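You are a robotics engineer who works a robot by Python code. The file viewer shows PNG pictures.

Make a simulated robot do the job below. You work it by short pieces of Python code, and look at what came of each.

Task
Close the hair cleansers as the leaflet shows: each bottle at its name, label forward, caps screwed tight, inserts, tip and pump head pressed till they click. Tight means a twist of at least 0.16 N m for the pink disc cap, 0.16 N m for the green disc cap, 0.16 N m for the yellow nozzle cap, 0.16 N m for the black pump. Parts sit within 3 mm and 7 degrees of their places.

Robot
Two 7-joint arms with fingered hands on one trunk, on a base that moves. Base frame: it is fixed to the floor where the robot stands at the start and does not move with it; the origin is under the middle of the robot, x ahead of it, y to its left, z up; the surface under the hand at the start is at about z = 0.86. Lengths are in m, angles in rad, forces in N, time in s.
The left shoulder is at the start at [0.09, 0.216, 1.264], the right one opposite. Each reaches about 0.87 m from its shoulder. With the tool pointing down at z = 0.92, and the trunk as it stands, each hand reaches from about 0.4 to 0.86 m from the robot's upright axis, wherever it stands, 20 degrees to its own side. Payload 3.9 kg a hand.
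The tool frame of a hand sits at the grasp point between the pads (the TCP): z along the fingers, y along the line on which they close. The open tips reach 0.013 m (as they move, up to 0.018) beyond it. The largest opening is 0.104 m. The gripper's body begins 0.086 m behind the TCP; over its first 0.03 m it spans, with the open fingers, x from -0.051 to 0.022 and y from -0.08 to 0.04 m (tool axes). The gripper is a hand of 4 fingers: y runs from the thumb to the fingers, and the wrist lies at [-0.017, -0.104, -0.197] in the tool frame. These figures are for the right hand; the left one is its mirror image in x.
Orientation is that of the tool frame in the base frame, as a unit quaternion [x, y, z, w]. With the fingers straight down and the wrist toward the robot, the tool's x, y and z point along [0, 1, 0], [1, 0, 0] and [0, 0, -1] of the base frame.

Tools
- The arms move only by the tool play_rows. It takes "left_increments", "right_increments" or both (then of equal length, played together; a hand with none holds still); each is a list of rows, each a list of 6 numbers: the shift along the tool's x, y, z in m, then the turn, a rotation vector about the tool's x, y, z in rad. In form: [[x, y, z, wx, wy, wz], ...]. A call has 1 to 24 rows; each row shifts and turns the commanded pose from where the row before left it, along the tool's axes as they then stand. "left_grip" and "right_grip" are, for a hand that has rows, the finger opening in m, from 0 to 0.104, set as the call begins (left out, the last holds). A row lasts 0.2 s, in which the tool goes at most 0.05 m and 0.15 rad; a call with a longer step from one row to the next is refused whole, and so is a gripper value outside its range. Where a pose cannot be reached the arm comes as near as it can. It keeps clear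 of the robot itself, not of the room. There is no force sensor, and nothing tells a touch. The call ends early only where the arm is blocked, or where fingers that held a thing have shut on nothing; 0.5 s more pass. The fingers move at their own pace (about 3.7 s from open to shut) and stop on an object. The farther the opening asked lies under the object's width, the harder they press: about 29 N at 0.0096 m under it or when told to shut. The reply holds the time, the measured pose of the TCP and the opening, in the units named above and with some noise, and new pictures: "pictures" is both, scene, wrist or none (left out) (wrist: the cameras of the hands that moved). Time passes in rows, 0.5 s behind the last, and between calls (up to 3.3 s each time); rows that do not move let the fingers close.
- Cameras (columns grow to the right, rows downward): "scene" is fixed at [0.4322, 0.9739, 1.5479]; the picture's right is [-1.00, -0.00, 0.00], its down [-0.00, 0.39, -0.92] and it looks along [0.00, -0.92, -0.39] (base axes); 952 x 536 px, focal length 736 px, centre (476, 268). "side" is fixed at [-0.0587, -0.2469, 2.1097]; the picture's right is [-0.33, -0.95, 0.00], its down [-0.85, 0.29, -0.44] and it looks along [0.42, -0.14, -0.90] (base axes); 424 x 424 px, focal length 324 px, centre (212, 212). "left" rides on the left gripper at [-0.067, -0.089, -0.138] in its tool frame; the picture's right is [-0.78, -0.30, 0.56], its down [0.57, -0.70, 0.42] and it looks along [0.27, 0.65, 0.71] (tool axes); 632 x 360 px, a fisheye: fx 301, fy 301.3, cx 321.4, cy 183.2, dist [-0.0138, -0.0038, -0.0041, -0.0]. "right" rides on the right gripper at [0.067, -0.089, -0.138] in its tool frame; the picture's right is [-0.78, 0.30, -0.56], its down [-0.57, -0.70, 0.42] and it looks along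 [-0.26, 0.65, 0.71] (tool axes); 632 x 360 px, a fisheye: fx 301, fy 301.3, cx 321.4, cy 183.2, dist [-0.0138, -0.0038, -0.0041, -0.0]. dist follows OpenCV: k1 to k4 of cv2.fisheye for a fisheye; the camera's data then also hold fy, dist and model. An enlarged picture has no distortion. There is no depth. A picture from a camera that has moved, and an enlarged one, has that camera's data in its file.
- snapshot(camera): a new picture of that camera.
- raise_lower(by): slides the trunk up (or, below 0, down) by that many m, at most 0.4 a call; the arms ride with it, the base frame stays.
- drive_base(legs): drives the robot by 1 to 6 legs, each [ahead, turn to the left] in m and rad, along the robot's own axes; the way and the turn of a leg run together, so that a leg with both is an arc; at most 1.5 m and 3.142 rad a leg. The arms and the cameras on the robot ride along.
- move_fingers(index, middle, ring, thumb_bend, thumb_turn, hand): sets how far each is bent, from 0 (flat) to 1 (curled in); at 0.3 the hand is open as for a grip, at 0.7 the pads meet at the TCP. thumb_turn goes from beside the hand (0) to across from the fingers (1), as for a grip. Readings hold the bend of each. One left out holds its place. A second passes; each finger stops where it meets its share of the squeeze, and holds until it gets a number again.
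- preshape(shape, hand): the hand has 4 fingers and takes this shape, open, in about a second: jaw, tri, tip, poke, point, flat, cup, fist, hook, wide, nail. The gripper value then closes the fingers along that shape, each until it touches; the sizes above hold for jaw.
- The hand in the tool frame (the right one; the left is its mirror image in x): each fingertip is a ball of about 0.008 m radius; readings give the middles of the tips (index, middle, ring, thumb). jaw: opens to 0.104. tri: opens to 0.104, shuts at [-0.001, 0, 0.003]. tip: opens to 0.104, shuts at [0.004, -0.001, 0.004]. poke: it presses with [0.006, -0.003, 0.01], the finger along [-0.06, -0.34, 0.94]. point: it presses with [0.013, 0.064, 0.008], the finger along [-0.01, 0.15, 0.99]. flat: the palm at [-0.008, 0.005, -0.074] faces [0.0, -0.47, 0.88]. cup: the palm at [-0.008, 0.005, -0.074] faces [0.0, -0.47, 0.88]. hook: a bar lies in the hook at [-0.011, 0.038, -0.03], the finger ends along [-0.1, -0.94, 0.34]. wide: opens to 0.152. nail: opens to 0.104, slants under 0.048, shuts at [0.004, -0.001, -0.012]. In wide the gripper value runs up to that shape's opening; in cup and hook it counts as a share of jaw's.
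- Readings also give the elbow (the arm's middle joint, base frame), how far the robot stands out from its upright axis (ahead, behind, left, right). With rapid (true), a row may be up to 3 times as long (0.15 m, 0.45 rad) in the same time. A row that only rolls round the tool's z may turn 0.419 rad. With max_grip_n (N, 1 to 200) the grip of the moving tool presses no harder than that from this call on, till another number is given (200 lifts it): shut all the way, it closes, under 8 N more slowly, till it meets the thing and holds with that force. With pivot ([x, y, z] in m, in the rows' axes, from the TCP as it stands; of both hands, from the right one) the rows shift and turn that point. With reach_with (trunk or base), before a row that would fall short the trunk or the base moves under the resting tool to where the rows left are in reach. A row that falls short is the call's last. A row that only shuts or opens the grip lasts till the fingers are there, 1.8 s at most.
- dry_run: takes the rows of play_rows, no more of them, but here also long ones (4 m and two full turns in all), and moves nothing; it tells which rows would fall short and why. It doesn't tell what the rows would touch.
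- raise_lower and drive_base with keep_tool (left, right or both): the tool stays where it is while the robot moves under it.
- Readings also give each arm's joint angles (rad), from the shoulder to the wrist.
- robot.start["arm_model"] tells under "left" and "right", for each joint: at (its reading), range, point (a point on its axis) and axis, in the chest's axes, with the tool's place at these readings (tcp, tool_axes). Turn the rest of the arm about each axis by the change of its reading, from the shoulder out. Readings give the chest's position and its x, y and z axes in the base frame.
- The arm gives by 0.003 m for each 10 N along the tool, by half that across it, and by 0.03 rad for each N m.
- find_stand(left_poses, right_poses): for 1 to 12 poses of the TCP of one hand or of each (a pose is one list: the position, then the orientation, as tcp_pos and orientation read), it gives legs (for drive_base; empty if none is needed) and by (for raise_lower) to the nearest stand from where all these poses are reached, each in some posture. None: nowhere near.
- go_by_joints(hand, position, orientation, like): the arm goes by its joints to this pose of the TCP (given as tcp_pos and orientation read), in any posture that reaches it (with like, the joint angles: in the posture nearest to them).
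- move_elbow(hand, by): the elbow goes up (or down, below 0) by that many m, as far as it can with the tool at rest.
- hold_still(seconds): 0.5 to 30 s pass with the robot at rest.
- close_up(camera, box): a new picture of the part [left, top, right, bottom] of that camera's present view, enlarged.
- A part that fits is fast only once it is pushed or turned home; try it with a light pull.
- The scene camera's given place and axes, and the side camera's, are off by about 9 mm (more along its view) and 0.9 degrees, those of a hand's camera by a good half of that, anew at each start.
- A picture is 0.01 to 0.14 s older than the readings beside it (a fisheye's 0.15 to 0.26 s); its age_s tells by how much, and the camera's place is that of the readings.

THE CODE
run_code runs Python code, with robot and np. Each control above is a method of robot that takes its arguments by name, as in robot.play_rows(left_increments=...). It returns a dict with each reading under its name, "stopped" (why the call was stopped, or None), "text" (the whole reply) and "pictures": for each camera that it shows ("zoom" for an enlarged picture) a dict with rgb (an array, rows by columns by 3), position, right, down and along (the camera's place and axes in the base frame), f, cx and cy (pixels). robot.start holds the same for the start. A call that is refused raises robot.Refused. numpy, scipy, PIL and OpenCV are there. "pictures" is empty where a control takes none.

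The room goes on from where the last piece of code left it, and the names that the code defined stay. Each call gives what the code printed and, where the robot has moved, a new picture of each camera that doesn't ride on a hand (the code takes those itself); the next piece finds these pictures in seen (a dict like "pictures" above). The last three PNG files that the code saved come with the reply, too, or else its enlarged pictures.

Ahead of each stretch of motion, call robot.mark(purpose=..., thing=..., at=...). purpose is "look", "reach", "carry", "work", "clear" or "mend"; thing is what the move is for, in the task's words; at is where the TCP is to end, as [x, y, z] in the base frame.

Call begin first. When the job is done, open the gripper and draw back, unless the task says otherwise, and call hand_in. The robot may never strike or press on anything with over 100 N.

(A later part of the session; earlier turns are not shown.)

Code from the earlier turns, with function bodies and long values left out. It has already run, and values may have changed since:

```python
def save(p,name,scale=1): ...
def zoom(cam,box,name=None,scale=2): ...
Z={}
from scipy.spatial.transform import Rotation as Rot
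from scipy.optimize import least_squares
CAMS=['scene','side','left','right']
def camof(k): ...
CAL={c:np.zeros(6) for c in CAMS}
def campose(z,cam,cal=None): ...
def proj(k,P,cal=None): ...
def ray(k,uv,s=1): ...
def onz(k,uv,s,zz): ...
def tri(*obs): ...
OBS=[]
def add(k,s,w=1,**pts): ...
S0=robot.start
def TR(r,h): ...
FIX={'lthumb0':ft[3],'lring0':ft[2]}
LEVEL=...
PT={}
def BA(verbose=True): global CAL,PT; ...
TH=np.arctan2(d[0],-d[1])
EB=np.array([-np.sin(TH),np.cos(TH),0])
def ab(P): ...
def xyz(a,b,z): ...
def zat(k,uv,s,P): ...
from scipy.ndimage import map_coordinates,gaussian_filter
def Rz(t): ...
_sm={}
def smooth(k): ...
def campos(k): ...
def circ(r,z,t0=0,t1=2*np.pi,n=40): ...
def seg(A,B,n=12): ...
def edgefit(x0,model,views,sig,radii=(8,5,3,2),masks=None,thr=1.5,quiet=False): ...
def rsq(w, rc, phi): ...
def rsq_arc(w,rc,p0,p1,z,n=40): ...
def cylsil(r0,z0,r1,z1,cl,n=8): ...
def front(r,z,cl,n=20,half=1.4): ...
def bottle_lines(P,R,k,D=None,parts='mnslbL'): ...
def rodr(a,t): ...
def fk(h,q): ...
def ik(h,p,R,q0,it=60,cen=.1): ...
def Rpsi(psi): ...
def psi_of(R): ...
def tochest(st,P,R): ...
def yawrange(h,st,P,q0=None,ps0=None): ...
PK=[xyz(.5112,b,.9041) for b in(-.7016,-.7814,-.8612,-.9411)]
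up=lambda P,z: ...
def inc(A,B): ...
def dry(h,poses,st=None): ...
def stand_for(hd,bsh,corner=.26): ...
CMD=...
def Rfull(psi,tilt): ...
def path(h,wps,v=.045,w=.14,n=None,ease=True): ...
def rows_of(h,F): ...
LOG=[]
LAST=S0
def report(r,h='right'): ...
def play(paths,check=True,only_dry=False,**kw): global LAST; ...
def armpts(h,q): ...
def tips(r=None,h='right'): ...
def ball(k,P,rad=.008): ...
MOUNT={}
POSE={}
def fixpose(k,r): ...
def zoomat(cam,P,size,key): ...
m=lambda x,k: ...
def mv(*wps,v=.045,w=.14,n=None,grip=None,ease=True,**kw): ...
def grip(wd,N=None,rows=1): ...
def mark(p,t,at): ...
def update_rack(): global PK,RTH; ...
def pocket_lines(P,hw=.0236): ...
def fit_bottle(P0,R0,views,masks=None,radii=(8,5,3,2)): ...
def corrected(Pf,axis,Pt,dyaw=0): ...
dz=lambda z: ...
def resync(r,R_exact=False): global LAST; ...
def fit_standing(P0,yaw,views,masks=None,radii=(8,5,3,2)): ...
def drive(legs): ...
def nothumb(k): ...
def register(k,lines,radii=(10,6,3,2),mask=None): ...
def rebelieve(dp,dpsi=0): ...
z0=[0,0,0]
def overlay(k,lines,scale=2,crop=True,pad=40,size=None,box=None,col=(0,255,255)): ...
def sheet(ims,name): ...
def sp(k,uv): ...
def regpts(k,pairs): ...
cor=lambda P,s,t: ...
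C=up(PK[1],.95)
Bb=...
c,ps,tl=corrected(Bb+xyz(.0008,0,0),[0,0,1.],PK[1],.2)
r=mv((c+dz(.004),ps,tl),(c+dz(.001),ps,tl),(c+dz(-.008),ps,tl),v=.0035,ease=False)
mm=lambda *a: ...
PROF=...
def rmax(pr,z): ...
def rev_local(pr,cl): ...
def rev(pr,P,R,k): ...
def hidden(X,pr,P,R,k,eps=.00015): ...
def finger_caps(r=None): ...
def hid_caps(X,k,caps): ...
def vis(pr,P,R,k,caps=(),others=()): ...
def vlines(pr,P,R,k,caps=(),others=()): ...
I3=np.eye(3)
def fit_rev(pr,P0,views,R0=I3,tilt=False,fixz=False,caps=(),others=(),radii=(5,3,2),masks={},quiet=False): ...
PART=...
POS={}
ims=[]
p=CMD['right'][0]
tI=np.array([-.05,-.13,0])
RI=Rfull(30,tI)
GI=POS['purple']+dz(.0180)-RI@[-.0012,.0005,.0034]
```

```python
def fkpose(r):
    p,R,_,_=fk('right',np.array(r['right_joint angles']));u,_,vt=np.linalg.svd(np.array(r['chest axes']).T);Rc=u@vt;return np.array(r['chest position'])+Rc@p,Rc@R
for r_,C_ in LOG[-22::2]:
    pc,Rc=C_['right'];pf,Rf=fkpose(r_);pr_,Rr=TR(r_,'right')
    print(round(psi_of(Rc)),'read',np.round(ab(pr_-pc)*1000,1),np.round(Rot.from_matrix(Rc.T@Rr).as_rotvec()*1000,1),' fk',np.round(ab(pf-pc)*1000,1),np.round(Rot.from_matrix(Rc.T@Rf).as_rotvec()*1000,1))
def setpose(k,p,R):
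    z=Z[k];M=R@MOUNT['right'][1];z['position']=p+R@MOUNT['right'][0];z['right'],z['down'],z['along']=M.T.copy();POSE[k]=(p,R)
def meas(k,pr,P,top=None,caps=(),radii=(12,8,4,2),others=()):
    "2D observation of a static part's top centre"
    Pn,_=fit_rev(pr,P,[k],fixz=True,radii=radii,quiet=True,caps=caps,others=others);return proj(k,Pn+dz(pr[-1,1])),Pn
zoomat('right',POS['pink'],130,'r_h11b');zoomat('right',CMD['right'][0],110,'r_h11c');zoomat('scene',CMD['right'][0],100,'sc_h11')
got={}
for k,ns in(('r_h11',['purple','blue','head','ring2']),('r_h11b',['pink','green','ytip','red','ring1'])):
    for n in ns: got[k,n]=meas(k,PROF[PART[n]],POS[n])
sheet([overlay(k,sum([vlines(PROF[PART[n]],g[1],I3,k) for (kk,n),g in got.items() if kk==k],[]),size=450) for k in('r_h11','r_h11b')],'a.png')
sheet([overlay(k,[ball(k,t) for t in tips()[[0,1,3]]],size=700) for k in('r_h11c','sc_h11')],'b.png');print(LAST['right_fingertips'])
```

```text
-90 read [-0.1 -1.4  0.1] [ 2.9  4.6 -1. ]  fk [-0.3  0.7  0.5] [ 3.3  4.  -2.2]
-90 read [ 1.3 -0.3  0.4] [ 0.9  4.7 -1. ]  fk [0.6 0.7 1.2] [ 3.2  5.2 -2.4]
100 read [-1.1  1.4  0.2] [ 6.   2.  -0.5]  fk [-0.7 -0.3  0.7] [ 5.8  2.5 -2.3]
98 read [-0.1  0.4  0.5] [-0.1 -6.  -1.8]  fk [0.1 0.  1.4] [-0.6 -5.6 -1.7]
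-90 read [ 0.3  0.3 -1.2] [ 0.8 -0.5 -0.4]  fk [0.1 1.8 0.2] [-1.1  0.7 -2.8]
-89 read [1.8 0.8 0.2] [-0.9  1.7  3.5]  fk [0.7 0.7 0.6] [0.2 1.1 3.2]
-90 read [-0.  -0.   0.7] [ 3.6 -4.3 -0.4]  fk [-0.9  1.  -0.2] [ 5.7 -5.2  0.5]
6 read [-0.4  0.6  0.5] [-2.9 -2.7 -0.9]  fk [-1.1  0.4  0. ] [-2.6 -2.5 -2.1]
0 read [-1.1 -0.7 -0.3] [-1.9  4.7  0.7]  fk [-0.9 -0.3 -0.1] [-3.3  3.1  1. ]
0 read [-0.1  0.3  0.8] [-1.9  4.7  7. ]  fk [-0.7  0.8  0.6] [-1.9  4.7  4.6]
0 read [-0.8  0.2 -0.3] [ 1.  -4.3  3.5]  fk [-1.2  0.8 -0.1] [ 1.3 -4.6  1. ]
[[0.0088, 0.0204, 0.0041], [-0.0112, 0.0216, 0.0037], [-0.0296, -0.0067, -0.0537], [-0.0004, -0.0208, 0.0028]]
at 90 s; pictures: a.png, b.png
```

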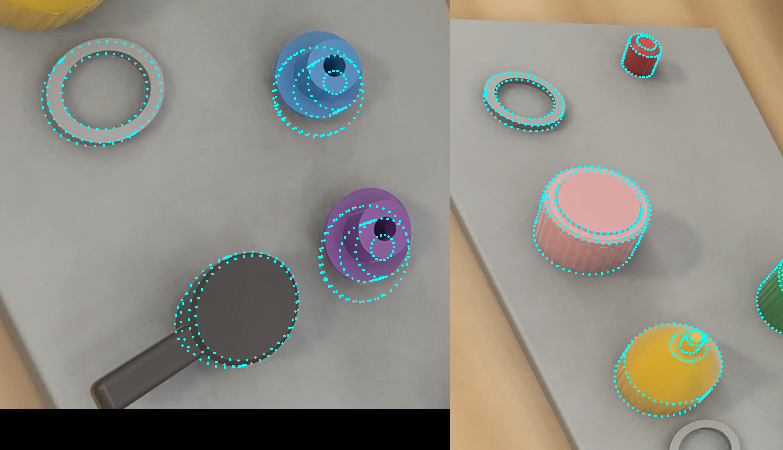

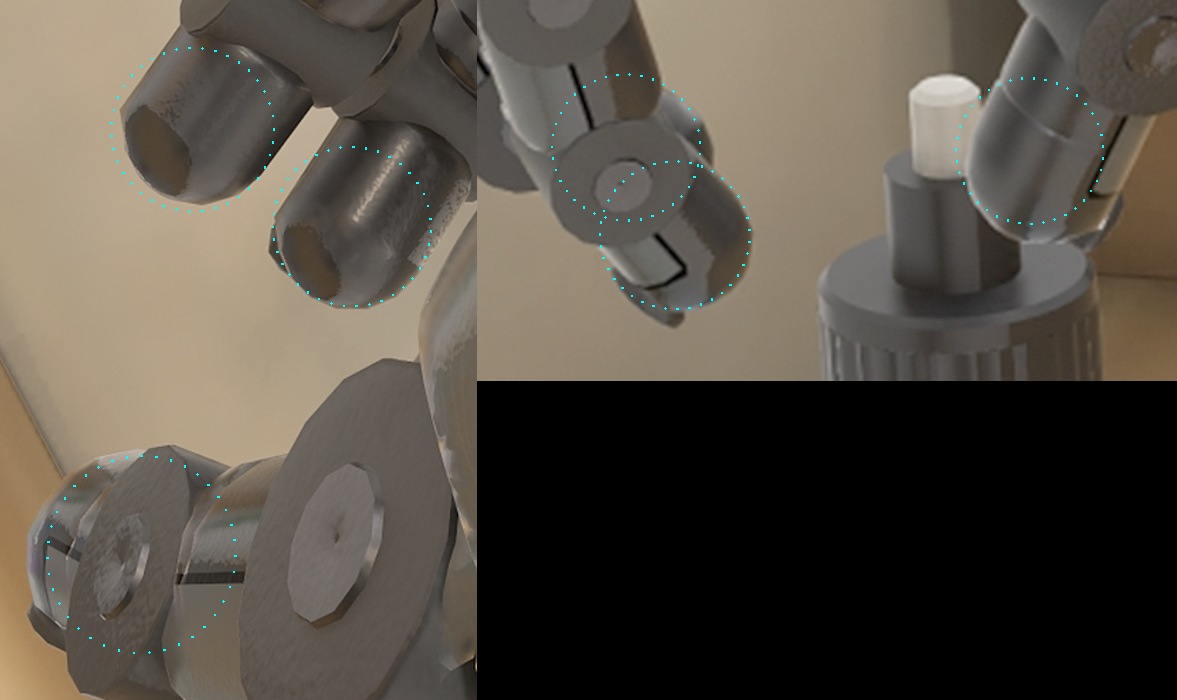

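```python
def best(r=None):
    r=r or LAST;pf,Rf=fkpose(r);p,R=TR(r,'right')
    return (p+pf)/2,R@Rot.from_rotvec(Rot.from_matrix(R.T@Rf).as_rotvec()/2).as_matrix()
GRP={}
def fixpose(k,r):
    if camof(k)=='right': setpose(k,*best(r));GRP[k]=r['time_s']
byt={r_['time_s']:r_ for r_,_ in LOG}
for k,r_ in(('r_tray',S0),('r_br',S0),('r_gr',S0),('r_h1',byt[6.0]),('r_m1',byt[13.8]),('r_h3',byt[17.4]),('r_h5',byt[31.6]),('r_h8',byt[55.8]),('r_h9',byt[74.3]),('r_h9b',byt[74.3]),('r_h11',LAST),('r_h11b',LAST),('r_h11c',LAST)): fixpose(k,r_)
def coarse(k,L,v,rad=25):
    uv=proj(k,np.concatenate(L));i=0;tn=[]
    for l in L: tn.append(np.gradient(uv[i:i+len(l)],axis=0));i+=len(l)
    tn=np.concatenate(tn);tn/=np.linalg.norm(tn,axis=1)[:,None]+1e-9;nn=np.stack([-tn[:,1],tn[:,0]],1)[v];uv=uv[v]
    im=gaussian_filter(smooth(k),(1,1,0));gy,gx=np.gradient(im,axis=(0,1));H,W=im.shape[:2]
    s=np.arange(-rad,rad+1);D=np.stack(np.meshgrid(s,s),-1).reshape(-1,2);q=(uv[None]+D[:,None]).astype(int)
    x=np.clip(q[...,0],0,W-1);y=np.clip(q[...,1],0,H-1)
    g=np.linalg.norm(gx[y,x]*nn[None,:,:1]+gy[y,x]*nn[None,:,1:],axis=2)
    return D[np.argmax(np.sqrt(g).sum(1))]
def meas(k,pr,P,caps=(),others=(),rad=25):
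    d=coarse(k,rev(pr,P,I3,k),vis(pr,P,I3,k,caps,others),rad);mid=dz(pr[-1,1]*.6)
    P1=onz(k,proj(k,P+mid)+d,1,(P+mid)[2])-mid
    Pn,_=fit_rev(pr,P1,[k],fixz=True,radii=(3,2),quiet=True,caps=caps,others=others);return proj(k,Pn+dz(pr[-1,1])),Pn
got={}
for k,ns in(('r_h11',['purple','blue','head','ring2']),('r_h11b',['pink','ytip','red','ring1']),('r_h9b',['purple','blue','head','green','ytip','pink']),('r_m1',['pink','green','ytip','red','ring1']),('r_tray',list(POS)),('si_tray',list(POS)),('sc_tray',['purple','blue','head','green','ytip','pink','red','ring1'])):
    for n in ns:
        got[k,n]=meas(k,PROF[PART[n]],POS[n],rad=25 if k[:3]=='r_h' else 5)
        OBS[:]=[o for o in OBS if not(o[0]==k and o[1]==n)];add(k,1,**{n:got[k,n][0]})
OBS[:]=[(o[0],o[1],o[2],1 if o[0] in('r_m1','r_h3') else o[3]) for o in OBS]
for k,n in(('r_h5','mOr'),('r_h8','mGr'),('r_h9','mBr')):
    got[k,n]=meas(k,PROF['neck'],PT[n],rad=30);add(k,1,w=.5,**{n:got[k,n][0]})
def BA2():
    global CAL,PT
    names=sorted({o[1] for o in OBS}-set(FIX));gs=sorted({GRP[o[0]] for o in OBS if o[0] in GRP});n0=24+3*len(names)
    x0=np.concatenate([CAL[c] for c in CAMS]+[PT[n] if n in PT else tri(*[(o[0],o[2],1) for o in OBS if o[1]==n])[0] for n in names]+[np.zeros(6*len(gs))])
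    ks=sorted({o[0] for o in OBS});G={k:[o for o in OBS if o[0]==k] for k in ks}
    def un(x):
        D={g:x[n0+6*i:n0+6*i+6] for i,g in enumerate(gs)};F={n:(P+D[FG[n]][:3] if n in FG else P) for n,P in FIX.items()}
        return {c:x[6*i:6*i+6] for i,c in enumerate(CAMS)},{**F,**{n:x[24+3*i:27+3*i] for i,n in enumerate(names)}},D
    def rk(k,cal,P,D):
        X=np.array([P[o[1]] for o in G[k]])
        if k in GRP: d=D[GRP[k]];p=POSE[k][0];X=(X-p-d[:3])@Rot.from_rotvec(d[3:]).as_matrix()+p
        return proj(k,X,cal)-np.array([o[2] for o in G[k]])
    def f(x):
        cal,P,D=un(x);res=[(rk(k,cal,P,D)*np.array([o[3] for o in G[k]])[:,None]/0.7).ravel() for k in ks]
        for c in CAMS: res.append(cal[c]/((1 if c in('scene','side') else .55)*np.array([.005,.005,.008,.009,.009,.009])))
        for L in LEVEL: zz=np.array([P[n][2] for n in L]);res.append((zz-zz.mean())/.0002)
        for d in D.values(): res.append(d/np.array([.0005]*3+[.001]*3))
        return np.concatenate(res)
    s=least_squares(f,x0,loss='soft_l1',f_scale=2,x_scale=.001,max_nfev=30);CAL,PT,D=un(s.x)
    for c in CAMS: print(c,CAL[c])
    for g in gs: print(g,np.round(ab(D[g][:3])*1000,1),np.round(D[g][3:]*1000,1))
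    for k in ks:
        for o,e in zip(G[k],rk(k,CAL,PT,D)):
            if np.linalg.norm(e)>2: print('res',k,o[1],e.round(1))
FG={};p,R=best(byt[6.0])
for i in range(4): FIX[f'f1_{i}']=p+R@np.array(byt[6.0]['right_fingertips'][i]);FG[f'f1_{i}']=6.0
p,R=best()
for i in(0,1,3): FIX[f'f2_{i}']=p+R@np.array(LAST['right_fingertips'][i]);FG[f'f2_{i}']=LAST['time_s']
add('r_h11c',1,w=.15,f2_0=sp('r_h11c',(201,124)),f2_1=sp('r_h11c',(352,229)),f2_3=sp('r_h11c',(128,553)))
add('sc_h11',1,w=.2,f2_0=sp('sc_h11',(679,238)),f2_3=sp('sc_h11',(1041,167)))
old=dict(PT);BA2()
for n in('p1FL','blue','red'): print(n,ab(PT[n]),ab(PT[n]-old[n])*1000)
```

```text
scene [-0.0105 -0.0042 -0.0198 -0.0008 -0.0029  0.0063]
side [ 0.0011  0.0014  0.0019 -0.0048 -0.0052 -0.0002]
left [-0.0029  0.0027 -0.0003  0.0015 -0.0113  0.0025]
right [-0.0008 -0.0019 -0.0002 -0.004   0.0082  0.0031]
0.0 [ 0.9  1.2 -0.4] [-0.1 -0.3  0.7]
6.0 [-0.7  0.2 -0.4] [-0.1  0.   0.2]
13.8 [0.1 0.3 0.3] [ 0.6 -0.4  0.1]
17.4 [0.2 0.  0.2] [0.3 0.  0.5]
31.6 [-0.7 -0.4 -0.2] [-0.   0.1 -0. ]
55.8 [0.4 0.6 0.4] [ 0.1 -0.1  0. ]
74.3 [ 0.3 -1.3 -0.1] [-0.3 -0.2 -1.5]
90.0 [-0.2 -1.5 -0. ] [-0.3  0.7 -0.5]
res r_h1 f1_0 [-2.7  1.3]
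res r_h1 f1_1 [-4.1  0.2]
res r_h11c f2_0 [-7.5  3.6]
res r_h11c f2_1 [-1.  -3.8]
res r_h11c f2_3 [11.3 -1.7]
res sc_h11 f2_0 [8.1 0.3]
res sc_h11 f2_3 [ 3.7 -6.9]
res sc_lh lthumb0 [3.4 1.1]
res sc_lh lring0 [-2.2  0.8]
res si_rack bFL [ 2.2 -0.7]
p1FL [ 0.4856 -0.6763  0.9046] [0.2973 0.7412 0.6573]
blue [ 0.7199 -0.1704  0.8893] [0.5624 0.6551 0.363 ]
red [0.7247 0.0261 0.8875] [1.0168 0.6396 0.3945]
at 90 s; pictures: none, as the robot has not moved
```

```python
for n,t in PART.items(): POS[n]=PT[n]-dz(PROF[t][-1,1])
ZTR=np.mean([POS[n][2] for n in POS if n!='stem']);print(ZTR);update_rack()
for n in POS:
    if n!='stem': POS[n][2]=ZTR
tI=np.array([0,-.13,0]);RI=Rfull(30,tI);GP=np.array([-.0012,.0008,.0038])
GI=POS['purple']+dz(.0180)-RI@GP+xyz(0,.001,0)
mv((GI+dz(.06)+xyz(-.003,.005,0),30,tI),(GI+dz(.022),30,tI),v=.025)
def handreg(names,size=110,tag='a'):
    "true TCP from tray parts seen by the hand camera"
    ob=[];ims=[]
    for n in names:
        k='r_'+tag+n;pr=PROF[PART[n]];zoomat('right',POS[n]+dz(pr[-1,1]/2),size,k);uv,Pn=meas(k,pr,POS[n],caps=finger_caps(),rad=40)
        c,d=ray(k,uv);ob.append((POS[n]+dz(pr[-1,1])-c,d));ims.append(overlay(k,vlines(pr,Pn,I3,k,finger_caps()),size=300,pad=25))
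    A=np.eye(3)*(.00025/.001)**2;b=np.zeros(3)
    for v,d in ob: M=np.eye(3)-np.outer(d,d);A+=M;b+=M@v
    t=np.linalg.solve(A,b);print('shift',ab(t)*1000,'res',[round(np.linalg.norm(np.cross(v-t,d))*1000,2) for v,d in ob])
    return best()[0]+t,ims
pt,ims=handreg(['blue','ytip','head','green']);print('true-cmd',ab(pt-CMD['right'][0])*1000)
sheet(ims,'a.png');R=best()[1];T=np.array(LAST['right_fingertips'])@R.T+pt
zoomat('scene',pt+dz(.05),240,'sc_h3');zoomat('scene',pt-dz(.01),100,'sc_h11');zoomat('right',pt,330,'r_h12')
sheet([overlay(k,[ball(k,t) for t in T[[0,1,3]]],size=s,crop=False) for k,s in(('sc_h3',700),('sc_h11',700),('r_h12',400))],'b.png')
```

```text
0.8705730390905755
[[ 0.509  -0.7003  0.9046]
 [ 0.5089 -0.7798  0.9046]
 [ 0.5088 -0.8595  0.9046]
 [ 0.5089 -0.9392  0.9046]] -0.03813438498058754
t=91.8 stop=None right ab=[ 0.7107 -0.2114  0.9142] psi=30.0 err_mm(ab)=[ 0.2 -0.3  0. ] rot_err=[-0.0004  0.0035 -0.0001] grip=0.0264 elbow=[ 0.4167 -0.5419  1.0859] chest=[-0.0951, -0.3594, 1.2427]
   q=[0.066, 1.011, -0.141, 1.728, 0.499, -1.169, 0.719]
shift [ 0.4483  0.6087 -0.4242] res [np.float64(0.11), np.float64(0.09), np.float64(0.13), np.float64(0.26)]
true-cmd [-0.0378  0.5208 -0.2744]
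at 92 s; pictures: scene, side, a.png, b.png
```

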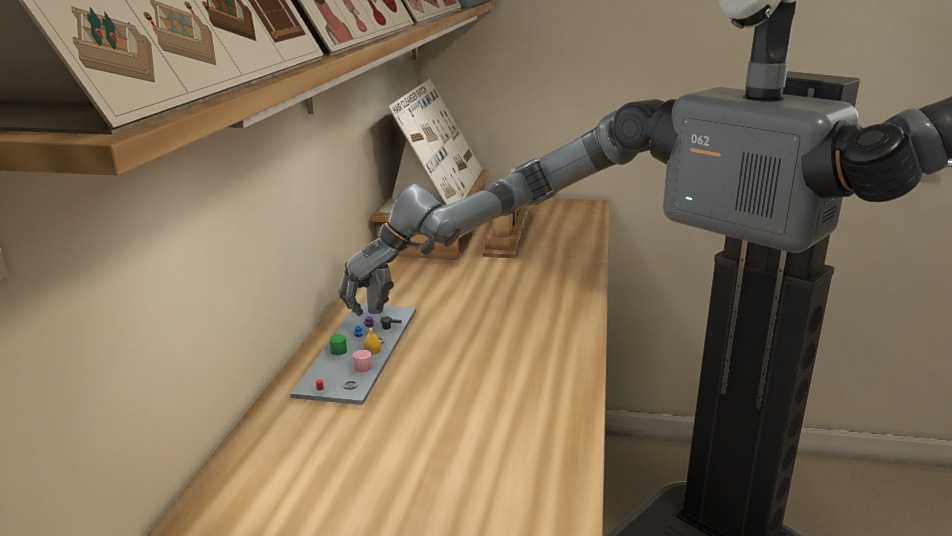

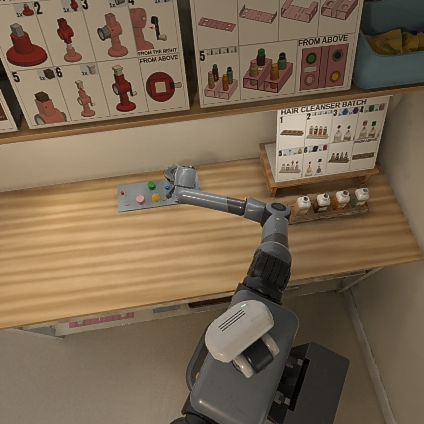

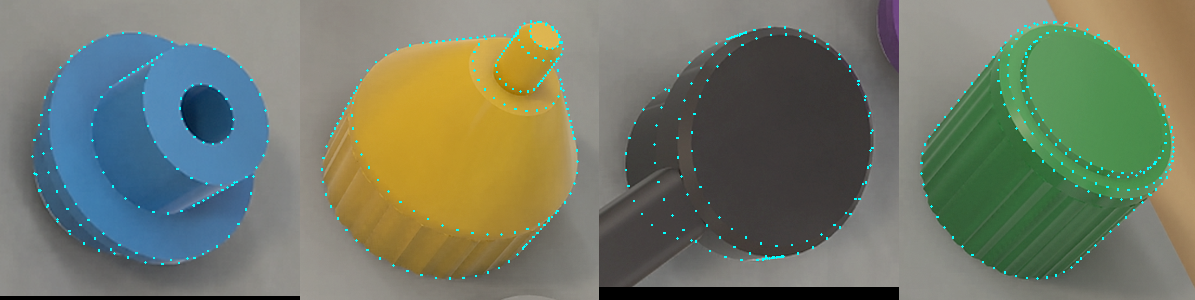

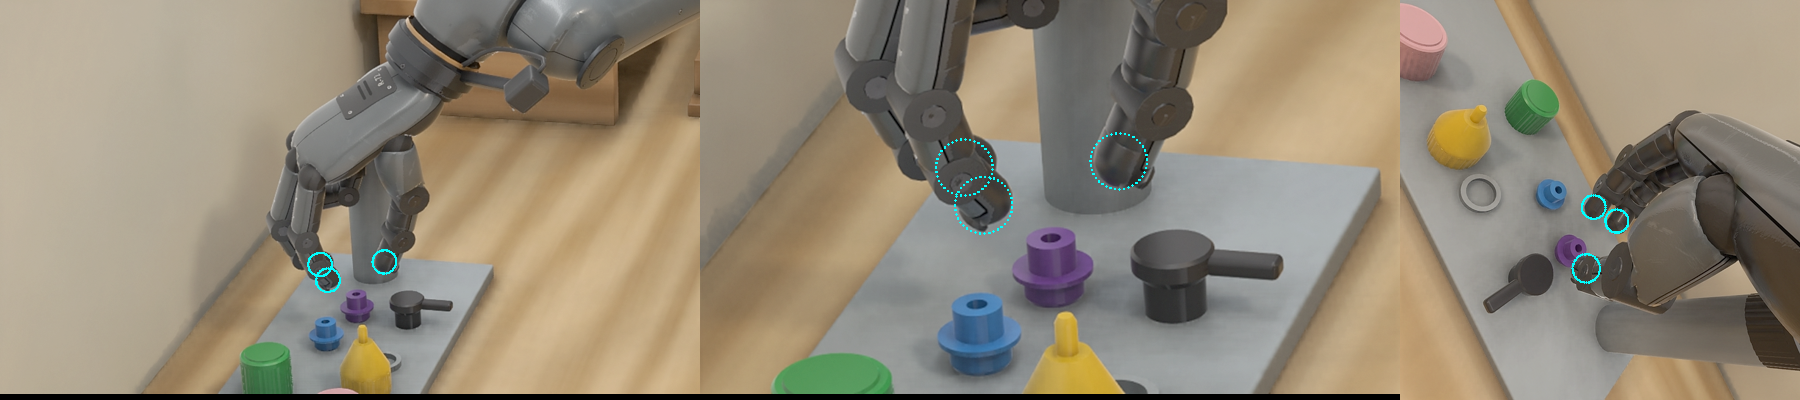

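```python
zoomat('scene',pt-dz(.008),70,'sc_h12');zoomat('right',pt,120,'r_h12');zoomat('side',pt+dz(.04),70,'si_h12')
Tb=np.array(LAST['right_fingertips'])@R.T+best()[0];print(LAST['right_fingertips'])
sheet([overlay('sc_h12',[ball('sc_h12',t) for t in T[[0,1,3]]]+vlines(PROF['ins'],POS['purple'],I3,'sc_h12'),size=700,pad=20),overlay('r_h12',[ball('r_h12',t) for t in Tb[[0,1,3]]],size=650,crop=False),overlay('si_h12',[ball('si_h12',t) for t in T[[0,1,3]]]+vlines(PROF['pump'],POS['stem'],I3,'si_h12'),size=600)],'b.png')
```

```text
[[0.0088, 0.0204, 0.0041], [-0.0112, 0.0216, 0.0037], [-0.0296, -0.0067, -0.0537], [-0.0004, -0.0208, 0.0028]]
at 92 s; pictures: b.png
```

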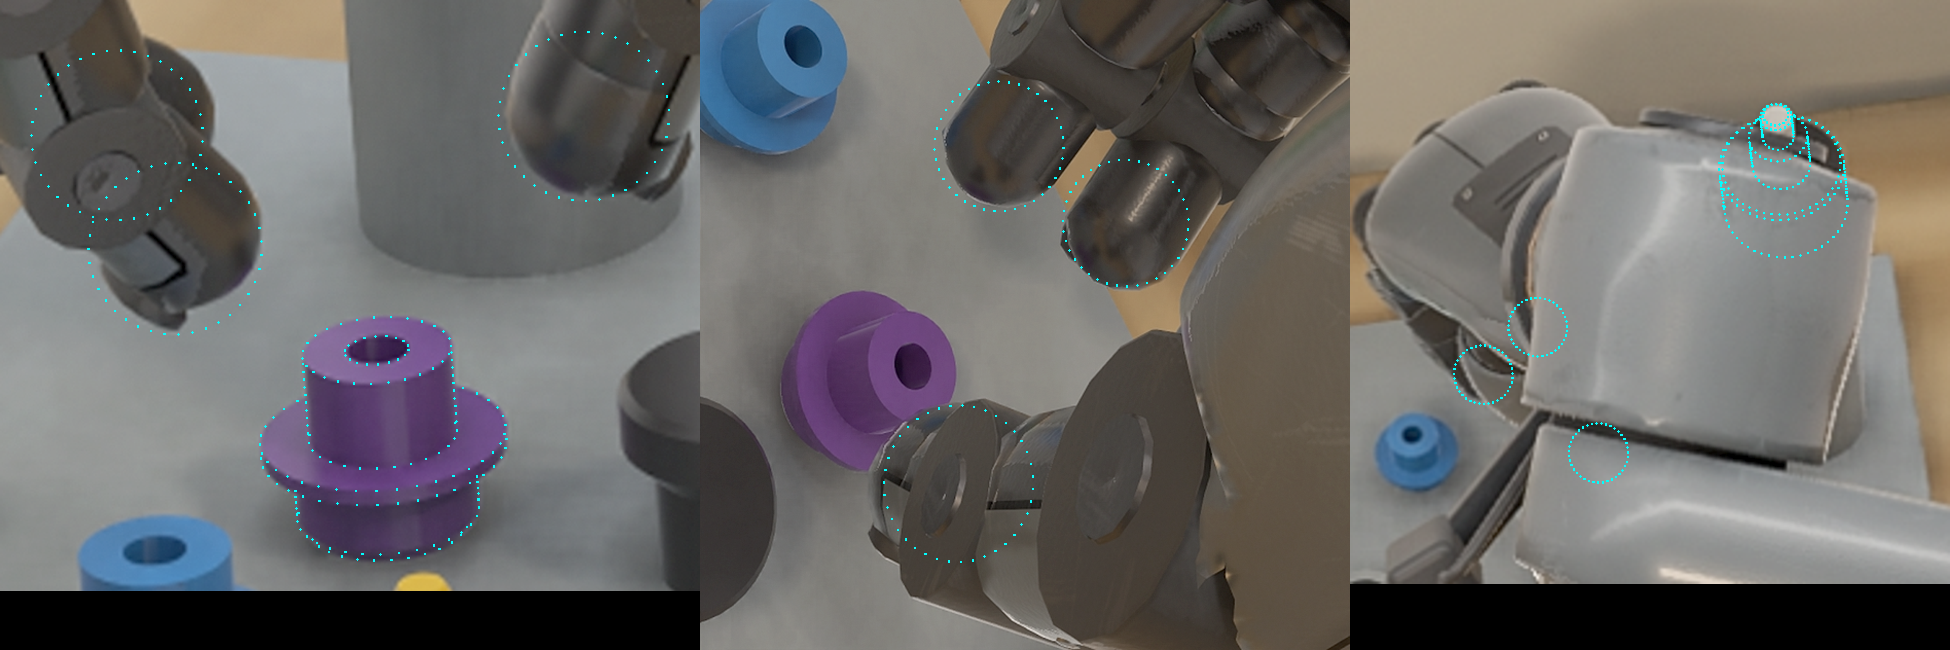

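```python
G=GI+xyz(0,-.0013,-.0006)
mv((G,30,tI),v=.008)
r=grip(0,7,2)
def look(P,tag,sz=(70,50,120)):
    ks=['sc_'+tag,'si_'+tag,'r_'+tag]
    for cam,k,s in zip(('scene','side','right'),ks,sz): zoomat(cam,P,s,k)
    return ks
ks=look(POS['purple']+dz(.014),'g')
sheet([overlay(k,vlines(PROF['ins'],POS['purple'],I3,k,finger_caps()),size=600,pad=130) for k in ks[::2]],'a.png')
```

```text
t=92.8 stop=None right ab=[ 0.7102 -0.2127  0.8916] psi=30.0 err_mm(ab)=[-0.3 -0.3  0. ] rot_err=[-0.0004  0.0035 -0.0001] grip=0.0264 elbow=[ 0.4095 -0.5398  1.0783] chest=[-0.0951, -0.3595, 1.2427]
   q=[0.059, 0.983, -0.166, 1.689, 0.466, -1.122, 0.724]
t=95.0 stop=None right ab=[ 0.7095 -0.2125  0.8918] psi=30.0 err_mm(ab)=[-1.  -0.2  0.2] rot_err=[-0.0032  0.003   0.0001] grip=0.0056 elbow=[ 0.4111 -0.5373  1.0829] chest=[-0.0953, -0.3594, 1.2427]
   q=[0.059, 0.983, -0.164, 1.691, 0.466, -1.124, 0.724]
   tips [[0.0084, 0.0094, 0.0038], [-0.0112, 0.0117, 0.0043], [-0.0302, -0.0072, -0.0598], [-0.0005, -0.0113, 0.0029]]
at 95 s; pictures: scene, side, a.png
```

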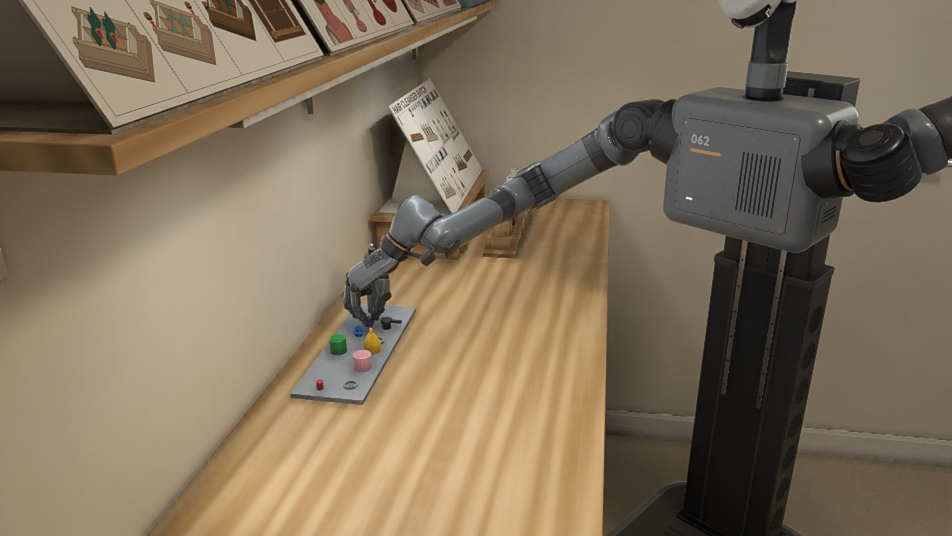

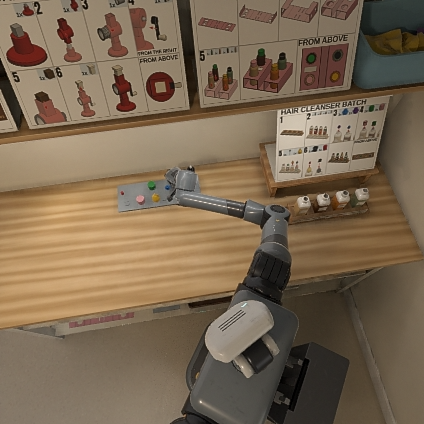

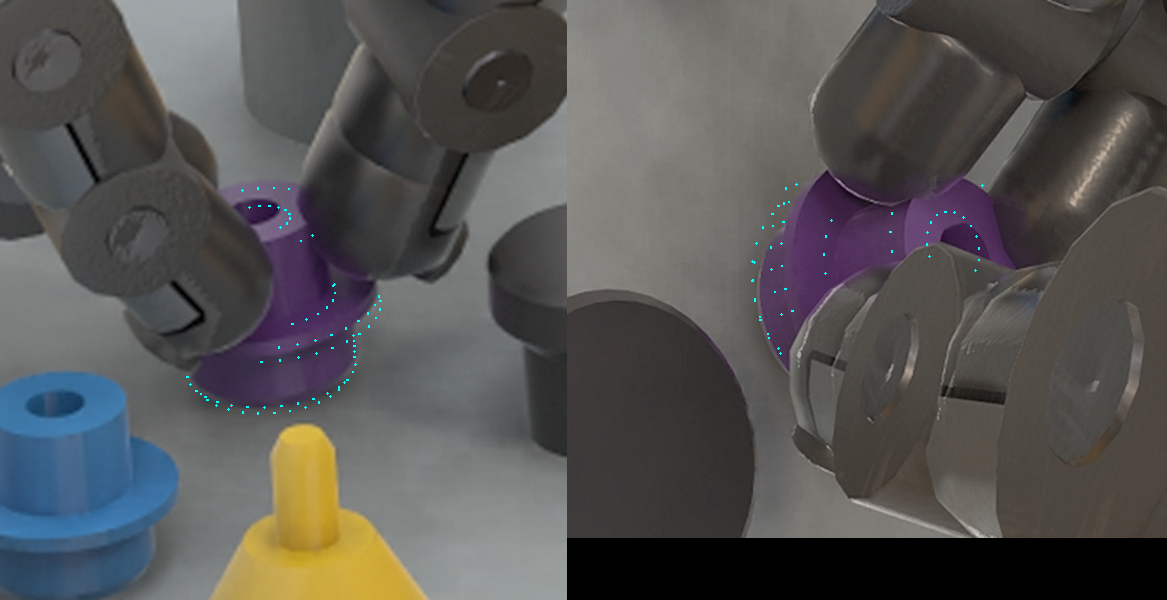

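```python
NK=[up(P,1.0048) for P in PK]
NK[0],_=fit_rev(PROF['neck'],NK[0],['sc_p1','si_p1']);print(ab(NK[0]))
pg,Rg=best();rel=Rg.T@(POS['purple']-pg)+Rg.T@xyz(.0003,-.001,0)
H=NK[0]+dz(.007)-Rfull(20,tI)@rel
mark('carry','purple insert',H-dz(.015))
mv((G+dz(.03)+xyz(0,.002,0),30,tI),v=.012)
zoomat('right',CMD['right'][0],120,'r_g2')
assert LAST['right_grip_width']>.003
mv((G+dz(.15)+xyz(-.015,.008,0),30),(xyz(.66,-.26,1.075),28),(xyz(.615,-.45,1.08),22),(xyz(.53,-.67,1.07),20),(H+dz(.02),20),(H,20),v=.04)
ks=look(NK[0]+dz(.006),'n')
p,R=best();Pi=p+R@rel;Ri=R@Rg.T
def show(ks,pr,Pi,Ri,pn,Pn,size=560,pad=60,name='a.png'):
    sheet([overlay(k,vlines(pr,Pi,Ri,k,finger_caps(),[(pn,Pn,I3)])+vlines(pn,Pn,I3,k,finger_caps(),[(pr,Pi,Ri)]),size=size,pad=pad*(.5 if k[:2]=='si' else 1)) for k in ks],name)
show(ks,PROF['ins'],Pi,Ri,PROF['neck'],NK[0])
```

```text
fit n 239 med px 0.41
[ 0.5094 -0.7     1.0045]
t=96.0 stop=None right ab=[ 0.7109 -0.2108  0.9229] psi=30.1 err_mm(ab)=[ 0.4 -0.5  1.3] rot_err=[-0.001   0.0062 -0.0017] grip=0.0056 elbow=[ 0.4178 -0.5441  1.0926] chest=[-0.0941, -0.361, 1.2422]
   q=[0.07, 1.033, -0.138, 1.74, 0.52, -1.178, 0.726]
t=100.3 stop=None right ab=[ 0.507  -0.6987  1.0329] psi=19.9 err_mm(ab)=[-0.  -0.9 -0.2] rot_err=[-0.0001  0.0049  0.001 ] grip=0.0037 elbow=[ 0.1092 -0.6552  1.0552] chest=[-0.0938, -0.3588, 1.243]
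   q=[-0.81, 0.192, 1.431, 2.334, 1.127, -1.52, -0.312]
at 100 s; pictures: scene, side, a.png
```

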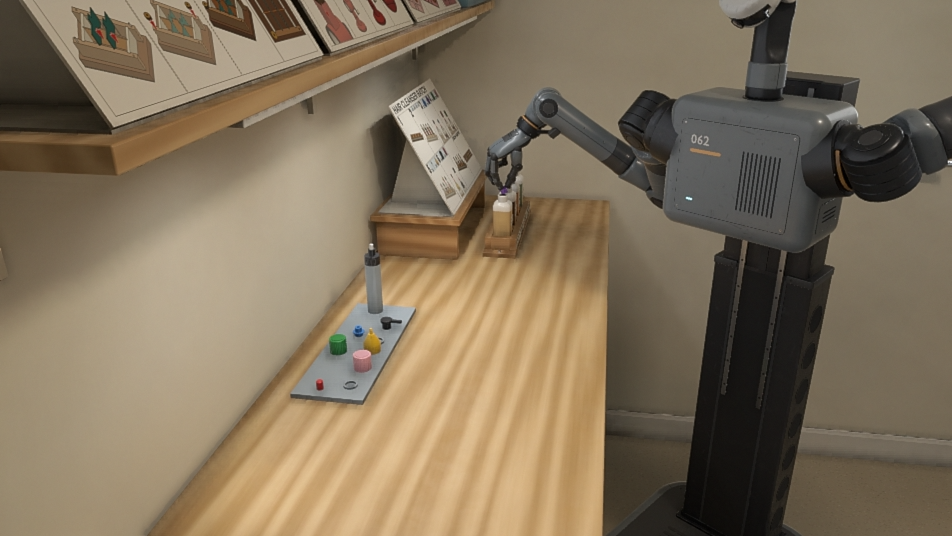

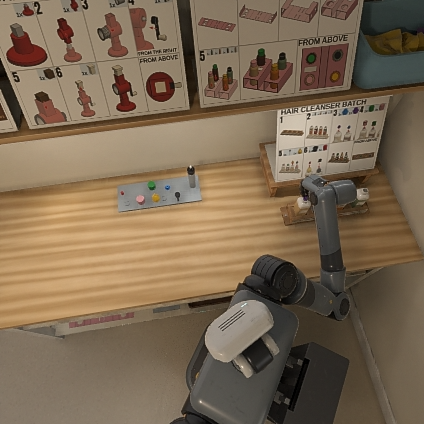

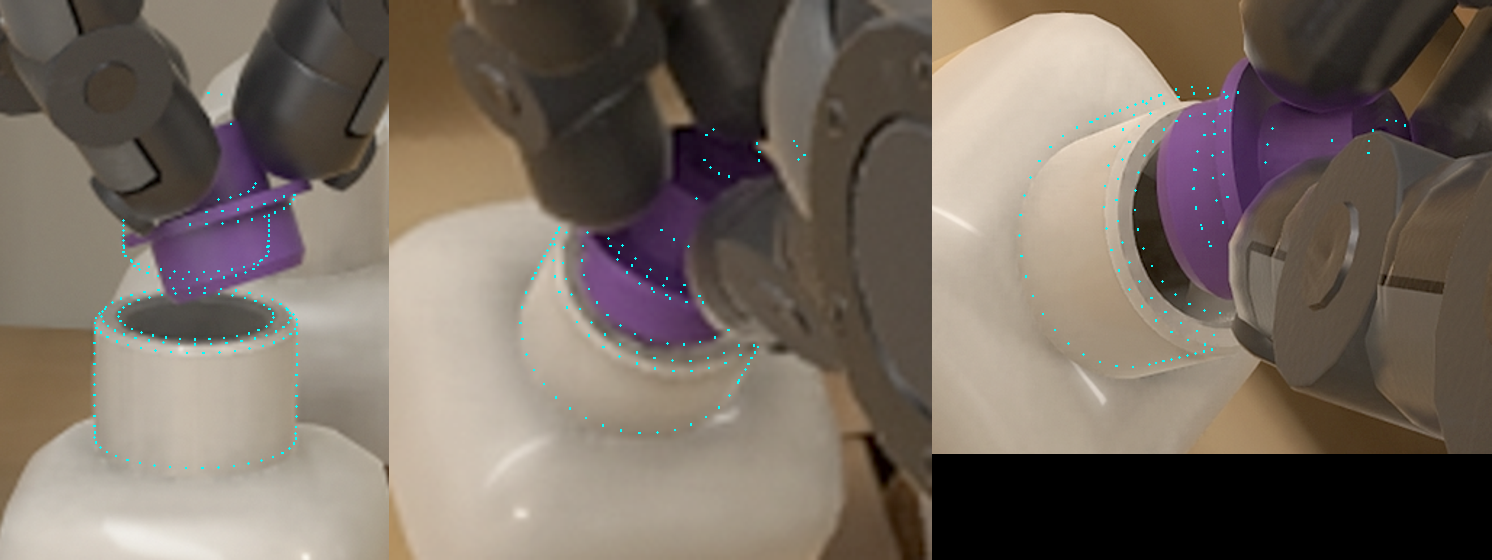

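```python
print(LAST['right_fingertips'])
def axisR(a): a=np.array(a,float);a/=np.linalg.norm(a);v=np.cross([0,0,1.],a);s=np.linalg.norm(v);return Rot.from_rotvec(v/(s+1e-12)*np.arctan2(s,a[2])).as_matrix()
def regneck(k,pn,Pn,others,rad=25):
    uv,Pm=meas(k,pn,Pn,caps=finger_caps(),others=others,rad=rad);Z[k]['position']=Z[k]['position']+(Pn-Pm);print('cam shift',ab(Pn-Pm)*1000)
Ri=axisR(xyz(.33,-.28,1));c,d=ray('sc_n',sp('sc_n',(219,216)));Pf=c+d*((NK[0]+xyz(0,.001,0)-c)@EB)/(d@EB);Pi=Pf-Ri@[0,0,.00875]
regneck('r_n',PROF['neck'],NK[0],[(PROF['ins'],Pi,Ri)])
for rad in((14,10,6),(6,4,3,2)): Pi,Ri=fit_rev(PROF['ins'],Pi,ks,Ri,tilt=True,caps=finger_caps(),radii=rad)
print(ab(Pi-NK[0])*1000,np.degrees(ab(Ri[:,2])))
show(ks,PROF['ins'],Pi,Ri,PROF['neck'],NK[0])
```

```text
[[0.0079, 0.0088, 0.0038], [-0.0106, 0.0092, 0.0035], [-0.0299, -0.0047, -0.0628], [0.0002, -0.0102, 0.0036]]
cam shift [0.6804 0.8647 0.    ]
  fit n 241 med px 0.81
  fit n 189 med px 0.48
[-5.6788  4.1562  5.4521] [ 19.43   -13.5666  52.1654]
at 100 s; pictures: a.png
```

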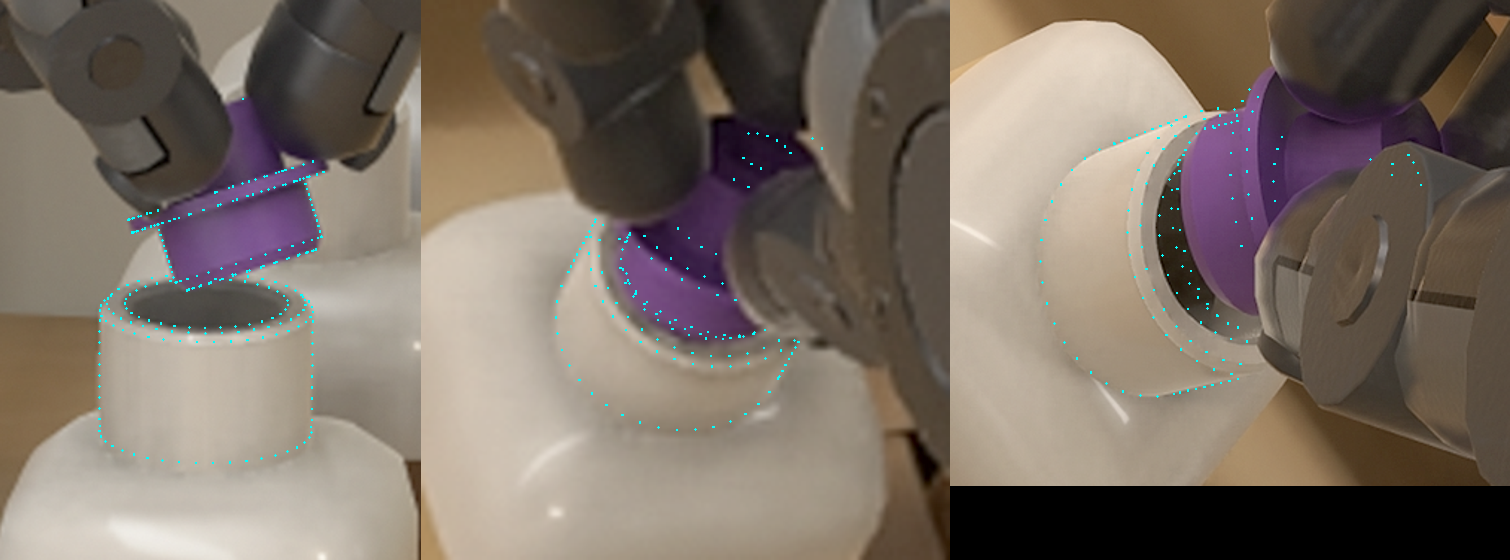

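```python
_gr={}
def grads(k):
    key=(k,id(Z[k]['rgb']))
    if key not in _gr:
        if len(_gr)>12: _gr.clear();_sm.clear()
        _gr[key]=np.gradient(smooth(k),axis=(0,1))
    return _gr[key]
def score(pr,P,R,V):
    s=0
    for k,v in V.items():
        L=rev(pr,P,R,k);uv=proj(k,np.concatenate(L));i=0;tn=[]
        for l in L: tn.append(np.gradient(uv[i:i+len(l)],axis=0));i+=len(l)
        tn=np.concatenate(tn);tn/=np.linalg.norm(tn,axis=1)[:,None]+1e-9;nn=np.stack([-tn[:,1],tn[:,0]],1)[v];uv=uv[v];gy,gx=grads(k);H,W=gx.shape[:2]
        x=np.clip(uv[:,0].astype(int),0,W-1);y=np.clip(uv[:,1].astype(int),0,H-1)
        s+=np.sqrt(np.linalg.norm(gx[y,x]*nn[:,:1]+gy[y,x]*nn[:,1:],axis=1)).sum()
    return s
def multifit(pr,P0,R0,ks,others=(),offs=(-3,-1.5,0,1.5,3),tilt=True,radii=(7,4,3,2),masks={}):
    caps=finger_caps();V={k:vis(pr,P0,R0,k,caps,others) for k in ks};d=P0-campos(ks[0]);d/=np.linalg.norm(d);out=[]
    for o in offs:
        P,R=fit_rev(pr,P0+d*o/1000,ks,R0,tilt=tilt,caps=caps,others=others,radii=radii,quiet=True,masks=masks);out.append((score(pr,P,R,V),P,R))
    out.sort(key=lambda o:-o[0]);print('scores',[round(o[0]) for o in out]);return out[0][1:]
Pi,Ri=multifit(PROF['ins'],Pi,Ri,ks,offs=(0,1.5,2.5,3.5,4.5))
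print(ab(Pi-NK[0])*1000,np.degrees(ab(Ri[:,2])))
show(ks,PROF['ins'],Pi,Ri,PROF['neck'],NK[0],size=450)
c,ps,tl=corrected(Pi,Ri[:,2],NK[0],25);print(ab(c),ps,tl)
mv((c+dz(.005),ps,tl),w=.12,only_dry=True)
```

```text
scores [803, 802, 797, 784, 783]
[-5.6731  4.1123  5.441 ] [ 19.4673 -13.7139  52.1129]
[ 0.5036 -0.6986  1.0272] 45.0 [-0.238  -0.4705  0.0155]
7 rows every row is in reach
at 100 s; pictures: scene, side, a.png
```

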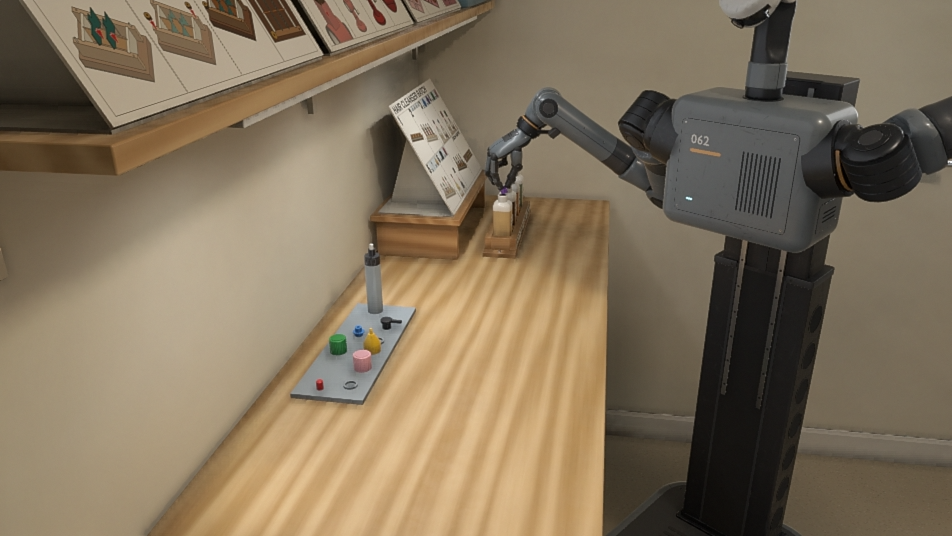

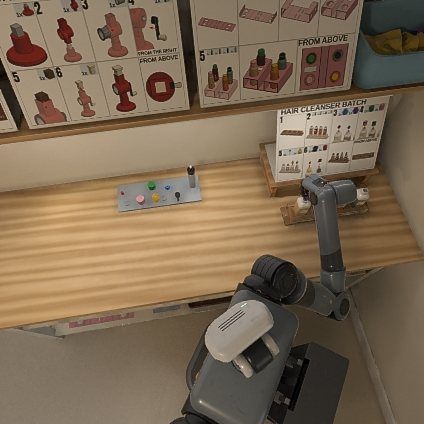

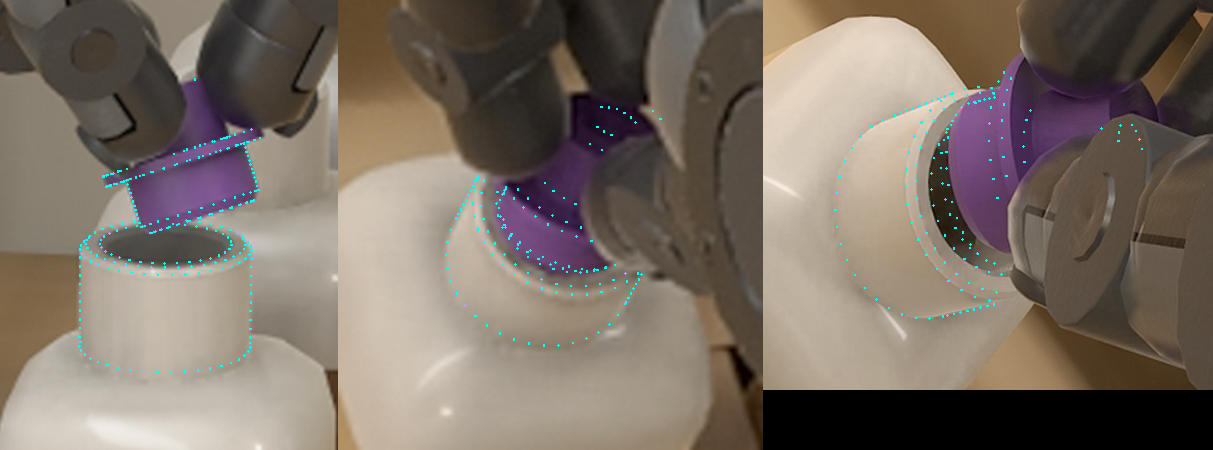

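```python
print([Z[k]['age_s'] for k in ks])
ks=look(NK[0]+dz(.006),'n2');print([Z[k]['age_s'] for k in ks])
regneck('r_n2',PROF['neck'],NK[0],[(PROF['ins'],Pi,Ri)])
show(ks,PROF['ins'],Pi,Ri,PROF['neck'],NK[0],size=640)
save(Z['r_g2'],'b.png',1)
```

```text
[0.091, 0.106, 0.221]
[0.091, 0.106, 0.221]
cam shift [0.6497 0.8118 0.    ]
at 100 s; pictures: a.png, b.png
```

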